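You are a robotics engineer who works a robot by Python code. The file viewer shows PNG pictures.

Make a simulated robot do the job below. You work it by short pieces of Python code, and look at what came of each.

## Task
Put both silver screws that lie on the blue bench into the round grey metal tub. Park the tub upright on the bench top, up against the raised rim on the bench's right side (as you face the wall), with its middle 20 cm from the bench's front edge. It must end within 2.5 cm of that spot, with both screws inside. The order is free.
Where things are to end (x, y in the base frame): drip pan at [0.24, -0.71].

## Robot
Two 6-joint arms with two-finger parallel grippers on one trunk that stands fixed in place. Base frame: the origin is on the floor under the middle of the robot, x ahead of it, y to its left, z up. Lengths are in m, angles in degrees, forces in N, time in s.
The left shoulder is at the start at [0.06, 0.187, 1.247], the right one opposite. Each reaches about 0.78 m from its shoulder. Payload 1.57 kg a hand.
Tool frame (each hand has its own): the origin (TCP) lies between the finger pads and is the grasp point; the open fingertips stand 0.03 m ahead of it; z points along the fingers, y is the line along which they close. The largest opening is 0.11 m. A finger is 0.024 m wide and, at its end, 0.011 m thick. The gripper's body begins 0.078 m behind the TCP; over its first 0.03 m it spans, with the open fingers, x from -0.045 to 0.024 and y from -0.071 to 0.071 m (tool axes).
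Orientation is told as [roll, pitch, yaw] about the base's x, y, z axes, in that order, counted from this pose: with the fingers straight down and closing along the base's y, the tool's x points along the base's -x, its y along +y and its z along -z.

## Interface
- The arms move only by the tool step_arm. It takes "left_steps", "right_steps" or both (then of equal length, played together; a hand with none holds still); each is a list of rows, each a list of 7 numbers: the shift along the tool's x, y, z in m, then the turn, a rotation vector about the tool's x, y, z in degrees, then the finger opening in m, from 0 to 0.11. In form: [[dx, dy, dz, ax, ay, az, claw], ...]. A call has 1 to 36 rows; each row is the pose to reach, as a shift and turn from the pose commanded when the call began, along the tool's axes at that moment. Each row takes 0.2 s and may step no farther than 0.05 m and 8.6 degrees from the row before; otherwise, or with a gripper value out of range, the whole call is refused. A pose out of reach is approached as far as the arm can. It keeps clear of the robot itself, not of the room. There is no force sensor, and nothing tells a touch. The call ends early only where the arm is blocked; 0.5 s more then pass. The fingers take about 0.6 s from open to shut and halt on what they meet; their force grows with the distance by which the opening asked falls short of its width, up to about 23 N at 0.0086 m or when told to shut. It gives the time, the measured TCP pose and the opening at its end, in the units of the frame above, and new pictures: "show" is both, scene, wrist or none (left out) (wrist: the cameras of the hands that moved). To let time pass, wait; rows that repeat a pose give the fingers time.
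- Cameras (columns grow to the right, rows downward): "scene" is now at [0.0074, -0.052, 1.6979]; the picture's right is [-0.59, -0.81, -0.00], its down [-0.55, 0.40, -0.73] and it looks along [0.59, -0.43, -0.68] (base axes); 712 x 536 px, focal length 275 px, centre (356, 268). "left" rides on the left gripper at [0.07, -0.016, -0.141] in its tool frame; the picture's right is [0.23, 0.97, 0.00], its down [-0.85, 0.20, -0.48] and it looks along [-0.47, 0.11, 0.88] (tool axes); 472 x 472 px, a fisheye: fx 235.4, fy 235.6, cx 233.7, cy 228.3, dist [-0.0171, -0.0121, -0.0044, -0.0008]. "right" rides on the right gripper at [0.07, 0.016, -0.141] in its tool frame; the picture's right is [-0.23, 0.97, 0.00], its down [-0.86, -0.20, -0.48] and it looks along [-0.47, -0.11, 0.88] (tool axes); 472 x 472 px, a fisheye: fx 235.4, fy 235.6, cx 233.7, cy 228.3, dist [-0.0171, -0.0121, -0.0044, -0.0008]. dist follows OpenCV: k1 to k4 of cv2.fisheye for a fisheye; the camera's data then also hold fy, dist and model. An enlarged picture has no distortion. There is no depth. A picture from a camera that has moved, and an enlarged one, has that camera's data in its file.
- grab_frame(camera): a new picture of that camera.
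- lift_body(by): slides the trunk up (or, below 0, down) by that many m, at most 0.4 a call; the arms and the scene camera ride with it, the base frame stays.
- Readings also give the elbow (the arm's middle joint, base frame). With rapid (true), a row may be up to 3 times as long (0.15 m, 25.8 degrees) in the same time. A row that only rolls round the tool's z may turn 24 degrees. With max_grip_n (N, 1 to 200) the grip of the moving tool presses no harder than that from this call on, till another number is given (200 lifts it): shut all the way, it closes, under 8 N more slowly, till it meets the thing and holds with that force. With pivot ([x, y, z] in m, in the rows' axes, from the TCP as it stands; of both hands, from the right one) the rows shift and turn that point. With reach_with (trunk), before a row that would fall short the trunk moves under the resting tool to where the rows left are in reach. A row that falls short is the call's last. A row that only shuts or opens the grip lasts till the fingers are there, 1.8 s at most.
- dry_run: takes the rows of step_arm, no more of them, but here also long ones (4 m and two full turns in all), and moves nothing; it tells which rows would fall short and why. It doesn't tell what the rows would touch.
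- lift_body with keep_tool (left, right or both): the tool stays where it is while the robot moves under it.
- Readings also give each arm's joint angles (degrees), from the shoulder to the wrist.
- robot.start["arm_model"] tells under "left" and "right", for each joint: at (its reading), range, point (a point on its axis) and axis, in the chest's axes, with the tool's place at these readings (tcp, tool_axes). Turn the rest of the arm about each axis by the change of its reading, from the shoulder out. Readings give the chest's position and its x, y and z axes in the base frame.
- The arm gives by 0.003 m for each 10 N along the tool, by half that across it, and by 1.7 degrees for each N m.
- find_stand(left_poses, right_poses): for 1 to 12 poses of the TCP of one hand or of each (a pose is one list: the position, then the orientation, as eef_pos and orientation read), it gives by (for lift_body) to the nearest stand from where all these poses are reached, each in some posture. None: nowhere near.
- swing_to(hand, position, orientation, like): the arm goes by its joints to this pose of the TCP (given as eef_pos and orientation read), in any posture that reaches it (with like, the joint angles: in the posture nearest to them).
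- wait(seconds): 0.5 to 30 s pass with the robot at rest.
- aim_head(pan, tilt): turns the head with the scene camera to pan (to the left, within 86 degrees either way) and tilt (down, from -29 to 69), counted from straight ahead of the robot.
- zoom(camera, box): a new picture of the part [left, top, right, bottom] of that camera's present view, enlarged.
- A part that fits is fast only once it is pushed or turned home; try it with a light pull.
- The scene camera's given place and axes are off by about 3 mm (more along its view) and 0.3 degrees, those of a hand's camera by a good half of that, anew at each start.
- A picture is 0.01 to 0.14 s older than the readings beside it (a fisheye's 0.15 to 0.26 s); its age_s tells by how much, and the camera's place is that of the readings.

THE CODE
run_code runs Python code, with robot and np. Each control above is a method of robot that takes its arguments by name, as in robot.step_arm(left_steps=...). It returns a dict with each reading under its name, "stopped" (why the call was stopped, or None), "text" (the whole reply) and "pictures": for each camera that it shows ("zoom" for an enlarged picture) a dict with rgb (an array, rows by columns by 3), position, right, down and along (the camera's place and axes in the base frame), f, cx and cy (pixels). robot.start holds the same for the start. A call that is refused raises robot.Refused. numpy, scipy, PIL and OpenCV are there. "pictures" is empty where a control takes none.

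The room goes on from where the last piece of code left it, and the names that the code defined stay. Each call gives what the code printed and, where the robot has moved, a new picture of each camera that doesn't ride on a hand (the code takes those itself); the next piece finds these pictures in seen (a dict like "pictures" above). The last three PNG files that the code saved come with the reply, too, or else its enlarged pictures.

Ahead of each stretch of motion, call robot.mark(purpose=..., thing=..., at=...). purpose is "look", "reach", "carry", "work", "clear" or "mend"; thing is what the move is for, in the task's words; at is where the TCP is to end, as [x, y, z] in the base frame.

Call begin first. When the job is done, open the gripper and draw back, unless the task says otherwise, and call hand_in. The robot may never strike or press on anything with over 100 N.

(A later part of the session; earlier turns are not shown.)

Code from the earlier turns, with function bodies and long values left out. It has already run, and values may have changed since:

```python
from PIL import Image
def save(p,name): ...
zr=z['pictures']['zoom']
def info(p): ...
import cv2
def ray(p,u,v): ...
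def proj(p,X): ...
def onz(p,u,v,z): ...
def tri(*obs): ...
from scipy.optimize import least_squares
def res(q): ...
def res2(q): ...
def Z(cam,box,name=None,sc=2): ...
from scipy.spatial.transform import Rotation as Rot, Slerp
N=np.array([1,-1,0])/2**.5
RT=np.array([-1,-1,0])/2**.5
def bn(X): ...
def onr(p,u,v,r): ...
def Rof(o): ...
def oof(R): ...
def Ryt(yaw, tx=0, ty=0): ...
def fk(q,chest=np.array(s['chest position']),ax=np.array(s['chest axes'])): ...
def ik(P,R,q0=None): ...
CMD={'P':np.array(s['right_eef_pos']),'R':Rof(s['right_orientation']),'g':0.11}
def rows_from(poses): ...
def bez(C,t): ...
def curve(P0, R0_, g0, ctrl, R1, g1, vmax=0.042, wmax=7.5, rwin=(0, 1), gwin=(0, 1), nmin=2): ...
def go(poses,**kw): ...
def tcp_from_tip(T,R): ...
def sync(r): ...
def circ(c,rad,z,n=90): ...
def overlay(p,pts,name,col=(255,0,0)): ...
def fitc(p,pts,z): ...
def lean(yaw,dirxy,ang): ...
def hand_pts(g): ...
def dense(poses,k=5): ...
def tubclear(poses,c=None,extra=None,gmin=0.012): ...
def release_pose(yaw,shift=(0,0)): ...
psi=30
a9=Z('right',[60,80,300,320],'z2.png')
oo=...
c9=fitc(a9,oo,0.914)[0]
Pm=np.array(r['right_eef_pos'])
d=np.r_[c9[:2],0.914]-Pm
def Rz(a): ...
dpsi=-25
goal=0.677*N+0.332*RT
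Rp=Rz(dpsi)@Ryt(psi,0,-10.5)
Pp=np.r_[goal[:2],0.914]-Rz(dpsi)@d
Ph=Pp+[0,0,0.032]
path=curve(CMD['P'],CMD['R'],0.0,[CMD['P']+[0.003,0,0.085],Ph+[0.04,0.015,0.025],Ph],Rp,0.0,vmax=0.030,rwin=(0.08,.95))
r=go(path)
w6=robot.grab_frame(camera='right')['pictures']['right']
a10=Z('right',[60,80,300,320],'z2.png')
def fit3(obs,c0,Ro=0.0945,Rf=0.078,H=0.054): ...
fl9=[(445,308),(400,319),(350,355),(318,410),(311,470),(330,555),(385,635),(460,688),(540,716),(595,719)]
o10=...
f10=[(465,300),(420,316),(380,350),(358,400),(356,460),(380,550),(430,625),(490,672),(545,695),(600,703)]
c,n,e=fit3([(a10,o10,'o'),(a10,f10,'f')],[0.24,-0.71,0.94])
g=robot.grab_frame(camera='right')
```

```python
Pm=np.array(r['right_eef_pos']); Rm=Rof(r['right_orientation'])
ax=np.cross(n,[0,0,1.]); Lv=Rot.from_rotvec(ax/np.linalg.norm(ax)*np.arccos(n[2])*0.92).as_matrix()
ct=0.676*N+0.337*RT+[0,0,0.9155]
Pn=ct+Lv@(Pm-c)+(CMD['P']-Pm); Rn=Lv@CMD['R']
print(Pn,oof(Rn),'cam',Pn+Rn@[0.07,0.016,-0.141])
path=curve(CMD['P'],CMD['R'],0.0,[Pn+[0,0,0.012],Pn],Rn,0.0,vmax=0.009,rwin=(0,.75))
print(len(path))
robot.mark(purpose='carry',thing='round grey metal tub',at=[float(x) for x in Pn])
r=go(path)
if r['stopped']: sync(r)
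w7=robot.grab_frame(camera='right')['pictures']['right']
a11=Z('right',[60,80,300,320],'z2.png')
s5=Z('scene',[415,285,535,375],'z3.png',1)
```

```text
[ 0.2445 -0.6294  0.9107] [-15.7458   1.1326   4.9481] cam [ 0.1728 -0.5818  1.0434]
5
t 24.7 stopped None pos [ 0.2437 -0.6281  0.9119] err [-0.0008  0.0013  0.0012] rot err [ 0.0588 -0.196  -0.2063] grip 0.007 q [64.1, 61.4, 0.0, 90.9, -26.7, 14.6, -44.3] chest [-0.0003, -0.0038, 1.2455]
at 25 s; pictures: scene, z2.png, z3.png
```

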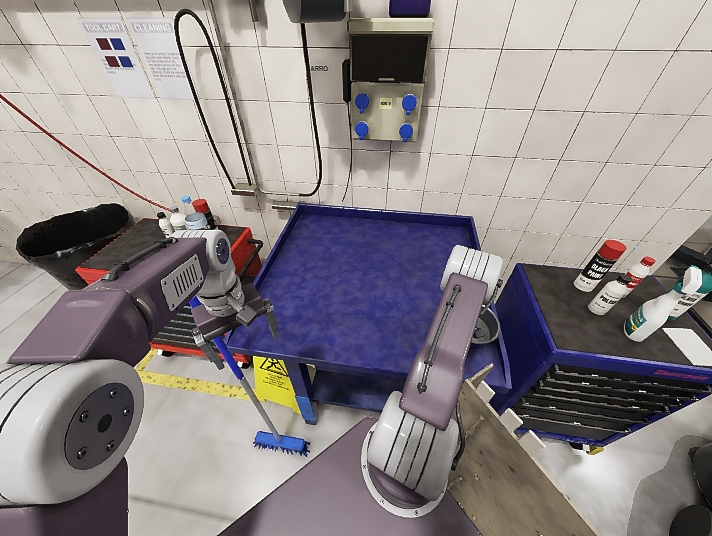

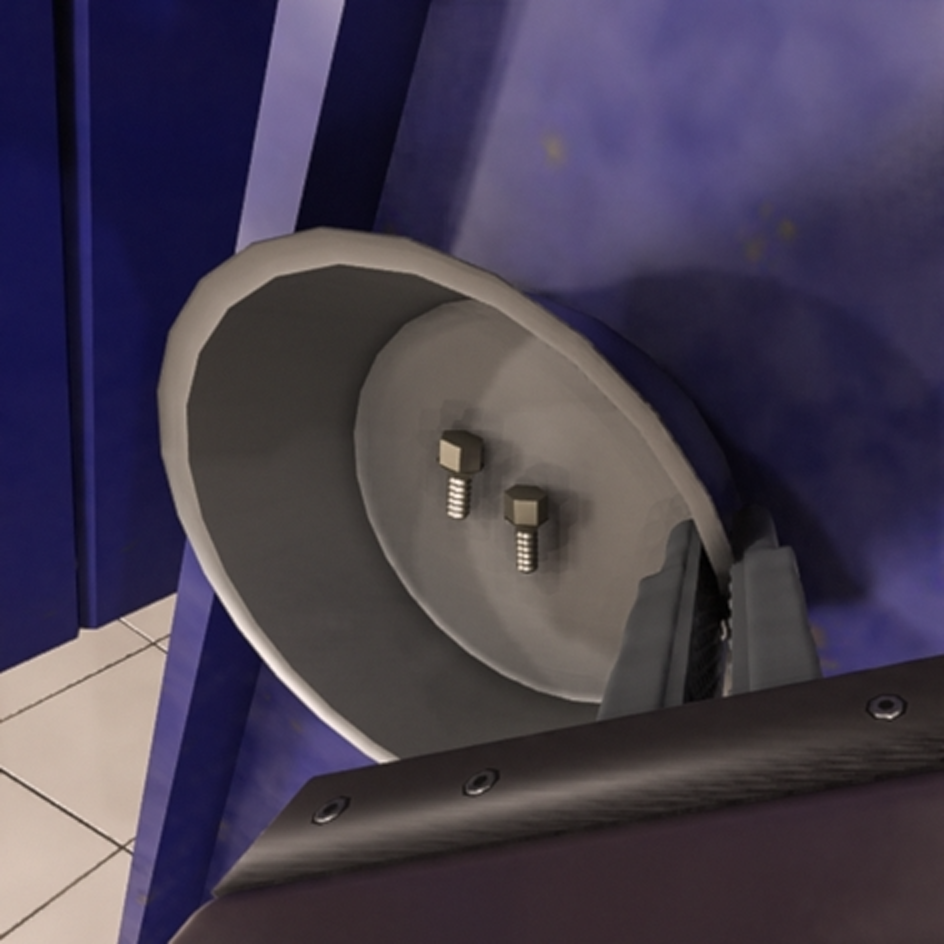

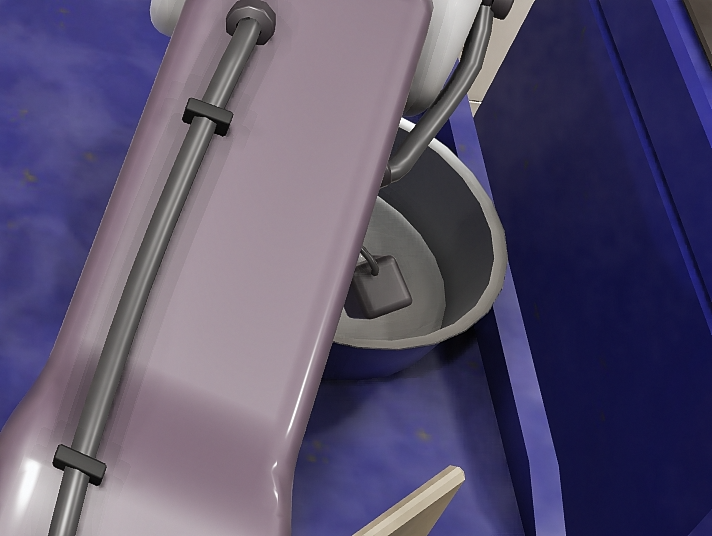

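```python
c,n,e=fit3([(a11,o10,'o'),(a11,f10,'f')],[0.24,-0.71,0.92]); print('now',c,bn(c),n,np.degrees(np.arccos(n[2])),e)
print('rim foot',[bn(onz(a11,*uv,0.856)) for uv in [(430,0),(374,230),(261,662),(188,940)]])
print('rim top',[bn(onr(a11,*uv,0.430)) for uv in [(344,0),(296,230),(214,597),(137,940)]])
os5=[(403,118),(440,143),(478,180),(500,220),(507,255),(500,295),(475,324),(440,341),(400,349),(360,349),(333,343)]
f=least_squares(lambda q:[np.linalg.norm(onz(s5,u,v,0.914)[:2]-q)-0.0945 for u,v in os5],[0.24,-0.71]); print('scene',f.x,bn(np.r_[f.x,0]),np.std(f.fun))
print('scene rim foot',[bn(onz(s5,*uv,0.856)) for uv in [(473,330),(497,430),(520,530)]])
print('rim top tri', tri((s5,529,455),(zr,155,200)))
```

```text
now [ 0.2414 -0.7187  0.9162] [0.679  0.3375 0.9162] [-0.003  -0.0031  1.    ] 0.247602362842461 0.0008
rim foot [array([0.5664, 0.4307, 0.856 ]), array([0.6281, 0.4296, 0.856 ]), array([0.8703, 0.4293, 0.856 ]), array([1.3504, 0.429 , 0.856 ])]
rim top [array([0.5738, 0.43  , 0.8828]), array([0.6293, 0.43  , 0.884 ]), array([0.7894, 0.43  , 0.8901]), array([1.2014, 0.43  , 0.9062])]
scene [ 0.2395 -0.7195] [0.6781 0.3394 0.    ] 0.0006062369533287131
scene rim foot [array([0.6467, 0.4301, 0.856 ]), array([0.5815, 0.4296, 0.856 ]), array([0.5223, 0.4286, 0.856 ])]
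rim top tri (array([ 0.0844, -0.6854,  0.8944]), [0.0001, 0.0001])
at 25 s; pictures: none, as the robot has not moved
```

```python
P0=CMD['P'].copy(); dv=0.007*RT-0.002*N+np.array([0,0,-0.001])
robot.mark(purpose='carry',thing='round grey metal tub',at=[float(x) for x in P0+dv])
r=go([(P0+dv*t,CMD['R'],0.0) for t in (0.4,0.78,1.0)])
if r['stopped']: sync(r)
a12=Z('right',[60,80,300,320],'z2.png')
s6=Z('scene',[415,285,535,375],'z3.png',1)
```

```text
t 25.7 stopped None pos [ 0.2357 -0.6317  0.9116] err [-0.0025  0.0013  0.0019] rot err [ 0.1588 -0.1962 -0.2061] grip 0.007 q [65.1, 61.5, 0.0, 90.9, -26.1, 14.3, -45.9] chest [-0.0003, -0.0038, 1.2455]
at 26 s; pictures: scene, z2.png, z3.png
```

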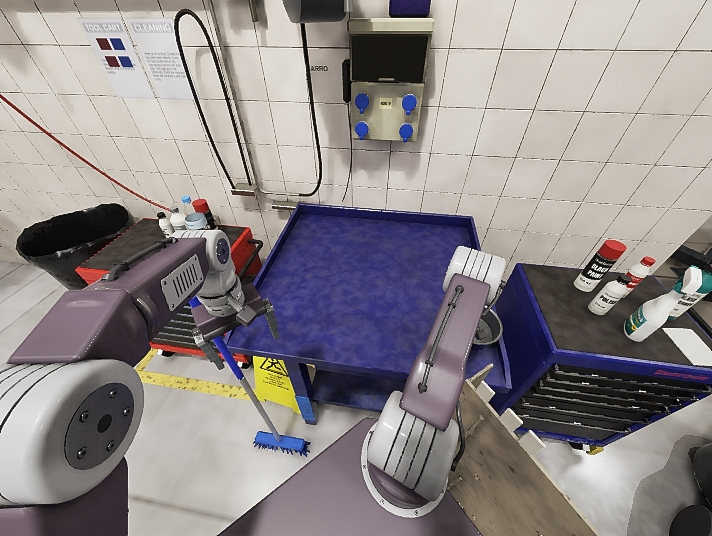

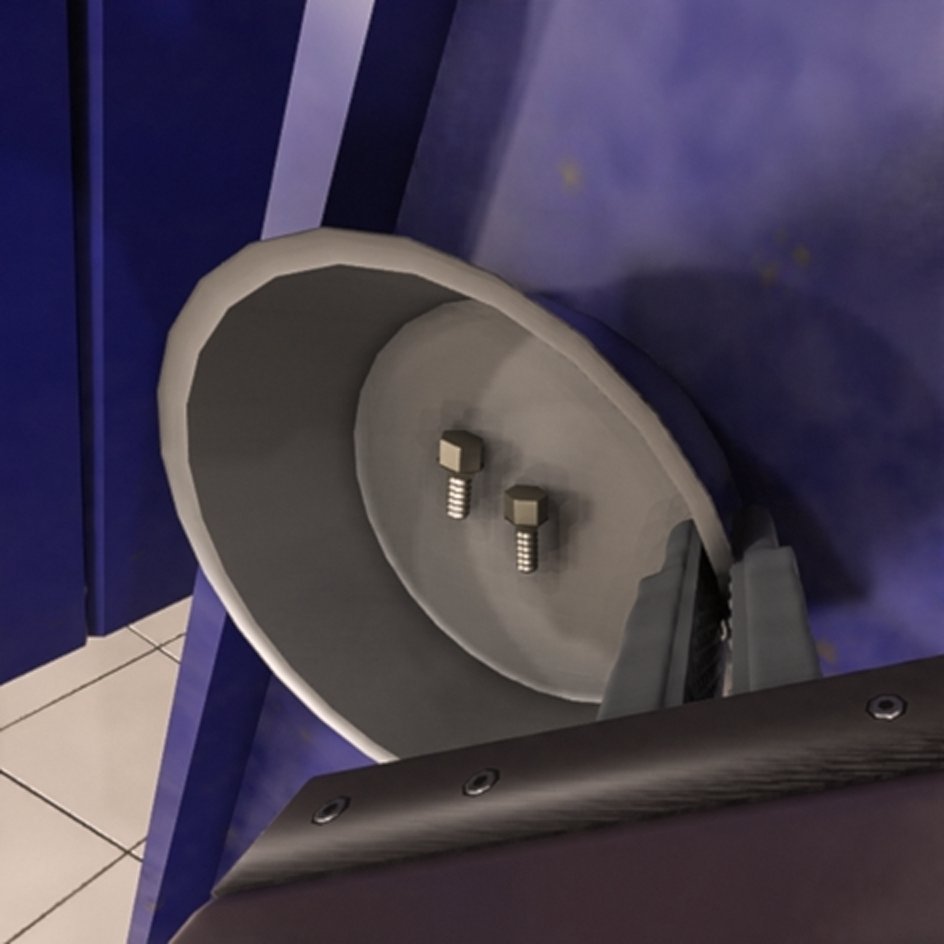

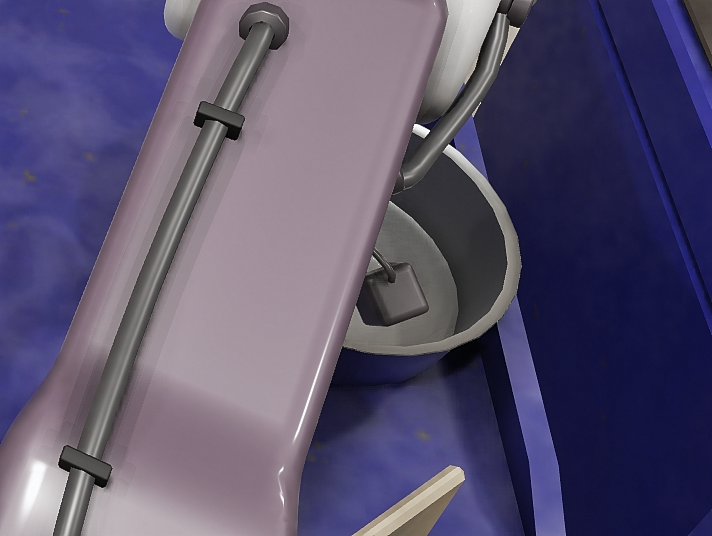

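```python
c,n,e=fit3([(a12,o10,'o'),(a12,f10,'f')],[0.24,-0.71,0.92]); print('now',c,bn(c),np.degrees(np.arccos(n[2])),'to spot',np.linalg.norm(c[:2]-[0.24,-0.71]))
print('rim foot',[bn(onz(a12,*uv,0.856)) for uv in [(456,0),(395,232),(272,676),(206,905)]])
TC=c[:2].copy()
Pq=CMD['P'].copy(); Rq=CMD['R']
Pe=np.array([0.31,-0.50,1.06]); Re=Ryt(8,0,-6)
out=[(Pq,Rq,0.04)]+curve(Pq,Rq,0.04,[Pq-0.085*Rq[:,2]+[0,-0.006,0],Pq+[0.02,0.05,0.13],Pe],Re,0.08,vmax=0.04,rwin=(0.25,1),gwin=(0.35,1))
for P,R,g in out: print(P,oof(R),round(g,3),np.round(ik(P,R)[0]),'cam',P+R@[0.07,0.016,-0.141])
print(tubclear(out)[4::2,0])
print(robot.dry_run(right_steps=rows_from(out))['text'])
```

```text
now [ 0.2357 -0.7229  0.9155] [0.6778 0.3445 0.9155] 0.31088417312001304 to spot 0.013594925276344014
rim foot [array([0.5609, 0.4302, 0.856 ]), array([0.6223, 0.4293, 0.856 ]), array([0.8738, 0.4287, 0.856 ]), array([1.2406, 0.4301, 0.856 ])]
[ 0.2382 -0.633   0.9097] [-15.7458   1.1326   4.9481] 0.04 [ 65.  63.   0.  89. -25.  15. -47.] cam [ 0.1664 -0.5853  1.0424]
[ 0.2384 -0.6288  0.9276] [-15.7458   1.1326   4.9481] 0.04 [ 65.  59.   0.  92. -24.  16. -48.] cam [ 0.1667 -0.5812  1.0603]
[ 0.2404 -0.6209  0.9536] [-15.7458   1.1326   4.9481] 0.04 [ 64.  54.   0.  95. -23.  18. -48.] cam [ 0.1686 -0.5733  1.0864]
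[ 0.2459 -0.6077  0.9836] [-14.5371   1.0209   5.3355] 0.04 [ 63.  49.   0.  98. -18.  21. -52.] cam [ 0.1738 -0.5633  1.1173]
[ 0.2564 -0.5878  1.0118] [-12.4904   0.813    5.9864] 0.049 [ 61.  44.   0. 100. -13.  26. -56.] cam [ 0.1839 -0.549   1.147 ]
[ 0.2711 -0.5629  1.0335] [-10.4464   0.582    6.6293] 0.059 [ 58.  39.   0. 102. -10.  30. -56.] cam [ 0.1981 -0.5298  1.1699]
[ 0.2868 -0.5373  1.0476] [-8.5724  0.3499  7.212 ] 0.068 [ 54.  36.   0. 103.  -8.  33. -55.] cam [ 0.2135 -0.5094  1.185 ]
[ 0.3005 -0.5152  1.0558] [-7.0349  0.1451  7.6847] 0.075 [ 51.  35.   0. 104.  -6.  36. -54.] cam [ 0.2271 -0.4917  1.194 ]
[ 0.31 -0.5   1.06] [-6.  0.  8.] 0.08 [ 49.  34.   0. 105.  -5.  37. -53.] cam [ 0.2364 -0.4794  1.1986]
[0.0125 0.0128 0.0131 0.0137 0.0133 0.0151 0.022  0.0326 0.0443 0.0561
 0.0682 0.0786 0.0887 0.0979 0.1064 0.1154 0.1222 0.1294 0.1354 0.1402
 0.1452]
every row is in reach
at 26 s; pictures: scene
```

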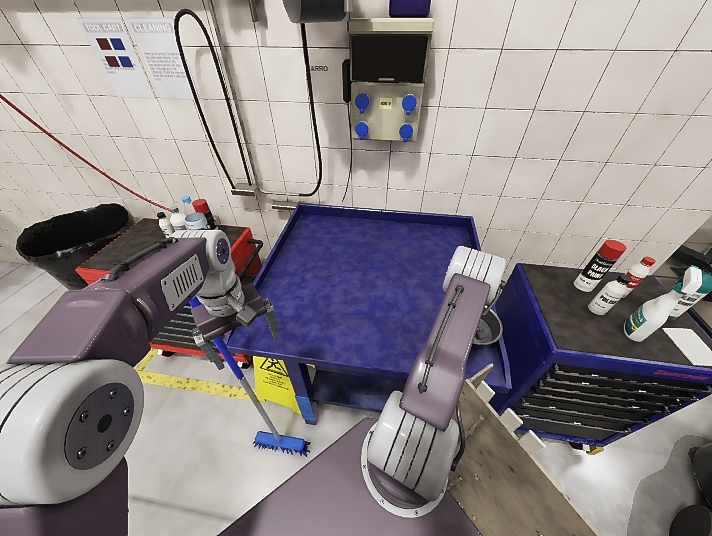

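```python
robot.mark(purpose='clear',thing='round grey metal tub',at=[float(x) for x in Pe])
r=go(out)
s7=Z('scene',[415,285,535,375],'z1.png',1)
w8=robot.grab_frame(camera='right')['pictures']['right']
u=proj(w8,[0.236,-0.723,0.9]); print(u)
a13=Z('right',[max(0,int(u[0])-70),int(u[1])-70,int(u[0])+70,int(u[1])+70],'z2.png')
s8=Z('scene',[220,190,540,430],'z3.png',1)
```

```text
t 29.0 stopped None pos [ 0.3095 -0.499   1.06  ] err [-0.0005  0.001   0.    ] rot err [-0.0002 -0.2094 -0.0785] grip 0.0794 q [49.4, 32.8, 0.0, 105.5, -5.1, 36.5, -53.5] chest [0.001, -0.0024, 1.2474]
[ 94.2791 134.4881]
at 29 s; pictures: scene, z1.png, z2.png, z3.png
```

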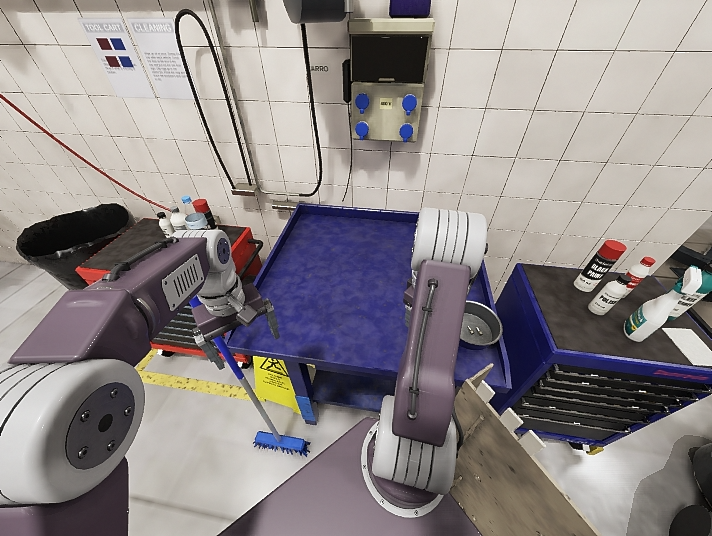

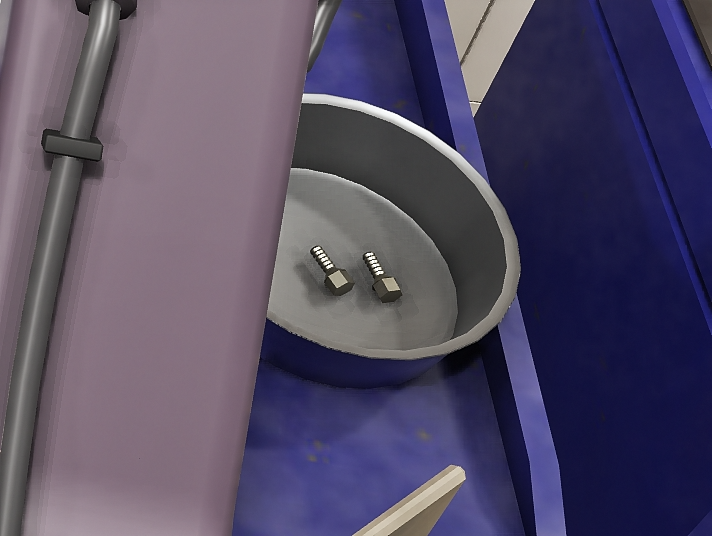

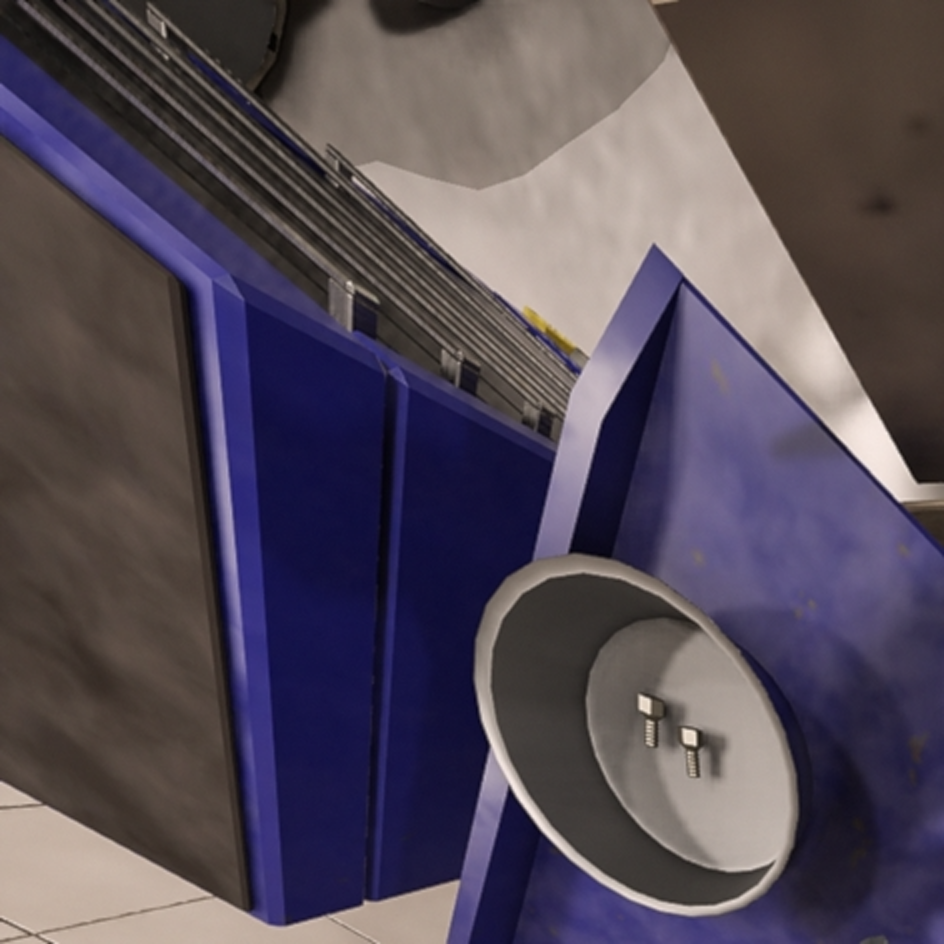

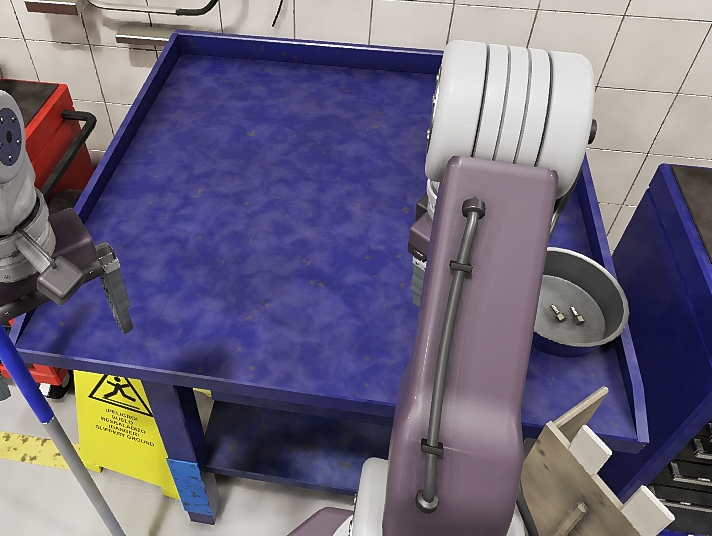

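```python
os7=[(303,94),(350,98),(400,115),(450,147),(490,186),(515,232),(521,270),(512,305),(487,335),(445,354),(400,360),(350,355),(300,338),(267,319)]
fs7=[(292,168),(330,174),(370,190),(410,217),(440,252),(456,292),(455,330)]
oa=[(474,670),(484,610),(510,574),(545,557),(580,554),(625,564),(680,594),(735,648),(775,712),(798,790),(793,850),(765,895),(710,915),(650,906),(590,873),(535,820),(492,748)]
fa=[(690,622),(655,617),(615,632),(592,665),(586,710),(600,770),(640,830),(690,862),(740,872)]
for name,obs in [('scene',[(s7,os7,'o'),(s7,fs7,'f')]),('hand',[(a13,oa,'o'),(a13,fa,'f')]),('both',[(s7,os7,'o'),(s7,fs7,'f'),(a13,oa,'o'),(a13,fa,'f')])]:
    c,n,e=fit3(obs,[0.236,-0.723,0.915]); b=bn(c)
    print(name,c,'tilt',round(np.degrees(np.arccos(n[2])),2),'from front',round(b[0]-0.481,4),'middle to rim',round(0.430-b[1],4),'to spot',round(np.linalg.norm(c[:2]-[0.24,-0.71]),4),e)
```

```text
scene [ 0.2308 -0.7172  0.9173] tilt 0.28 from front 0.1893 middle to rim 0.0861 to spot 0.0117 0.0004
hand [ 0.236  -0.7191  0.914 ] tilt 0.66 from front 0.1944 middle to rim 0.0884 to spot 0.01 0.0009
both [ 0.2342 -0.722   0.9106] tilt 0.97 from front 0.1951 middle to rim 0.0851 to spot 0.0133 0.0014
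at 29 s; pictures: none, as the robot has not moved
```

Request:
hand_in()

```text
Handed in.
```

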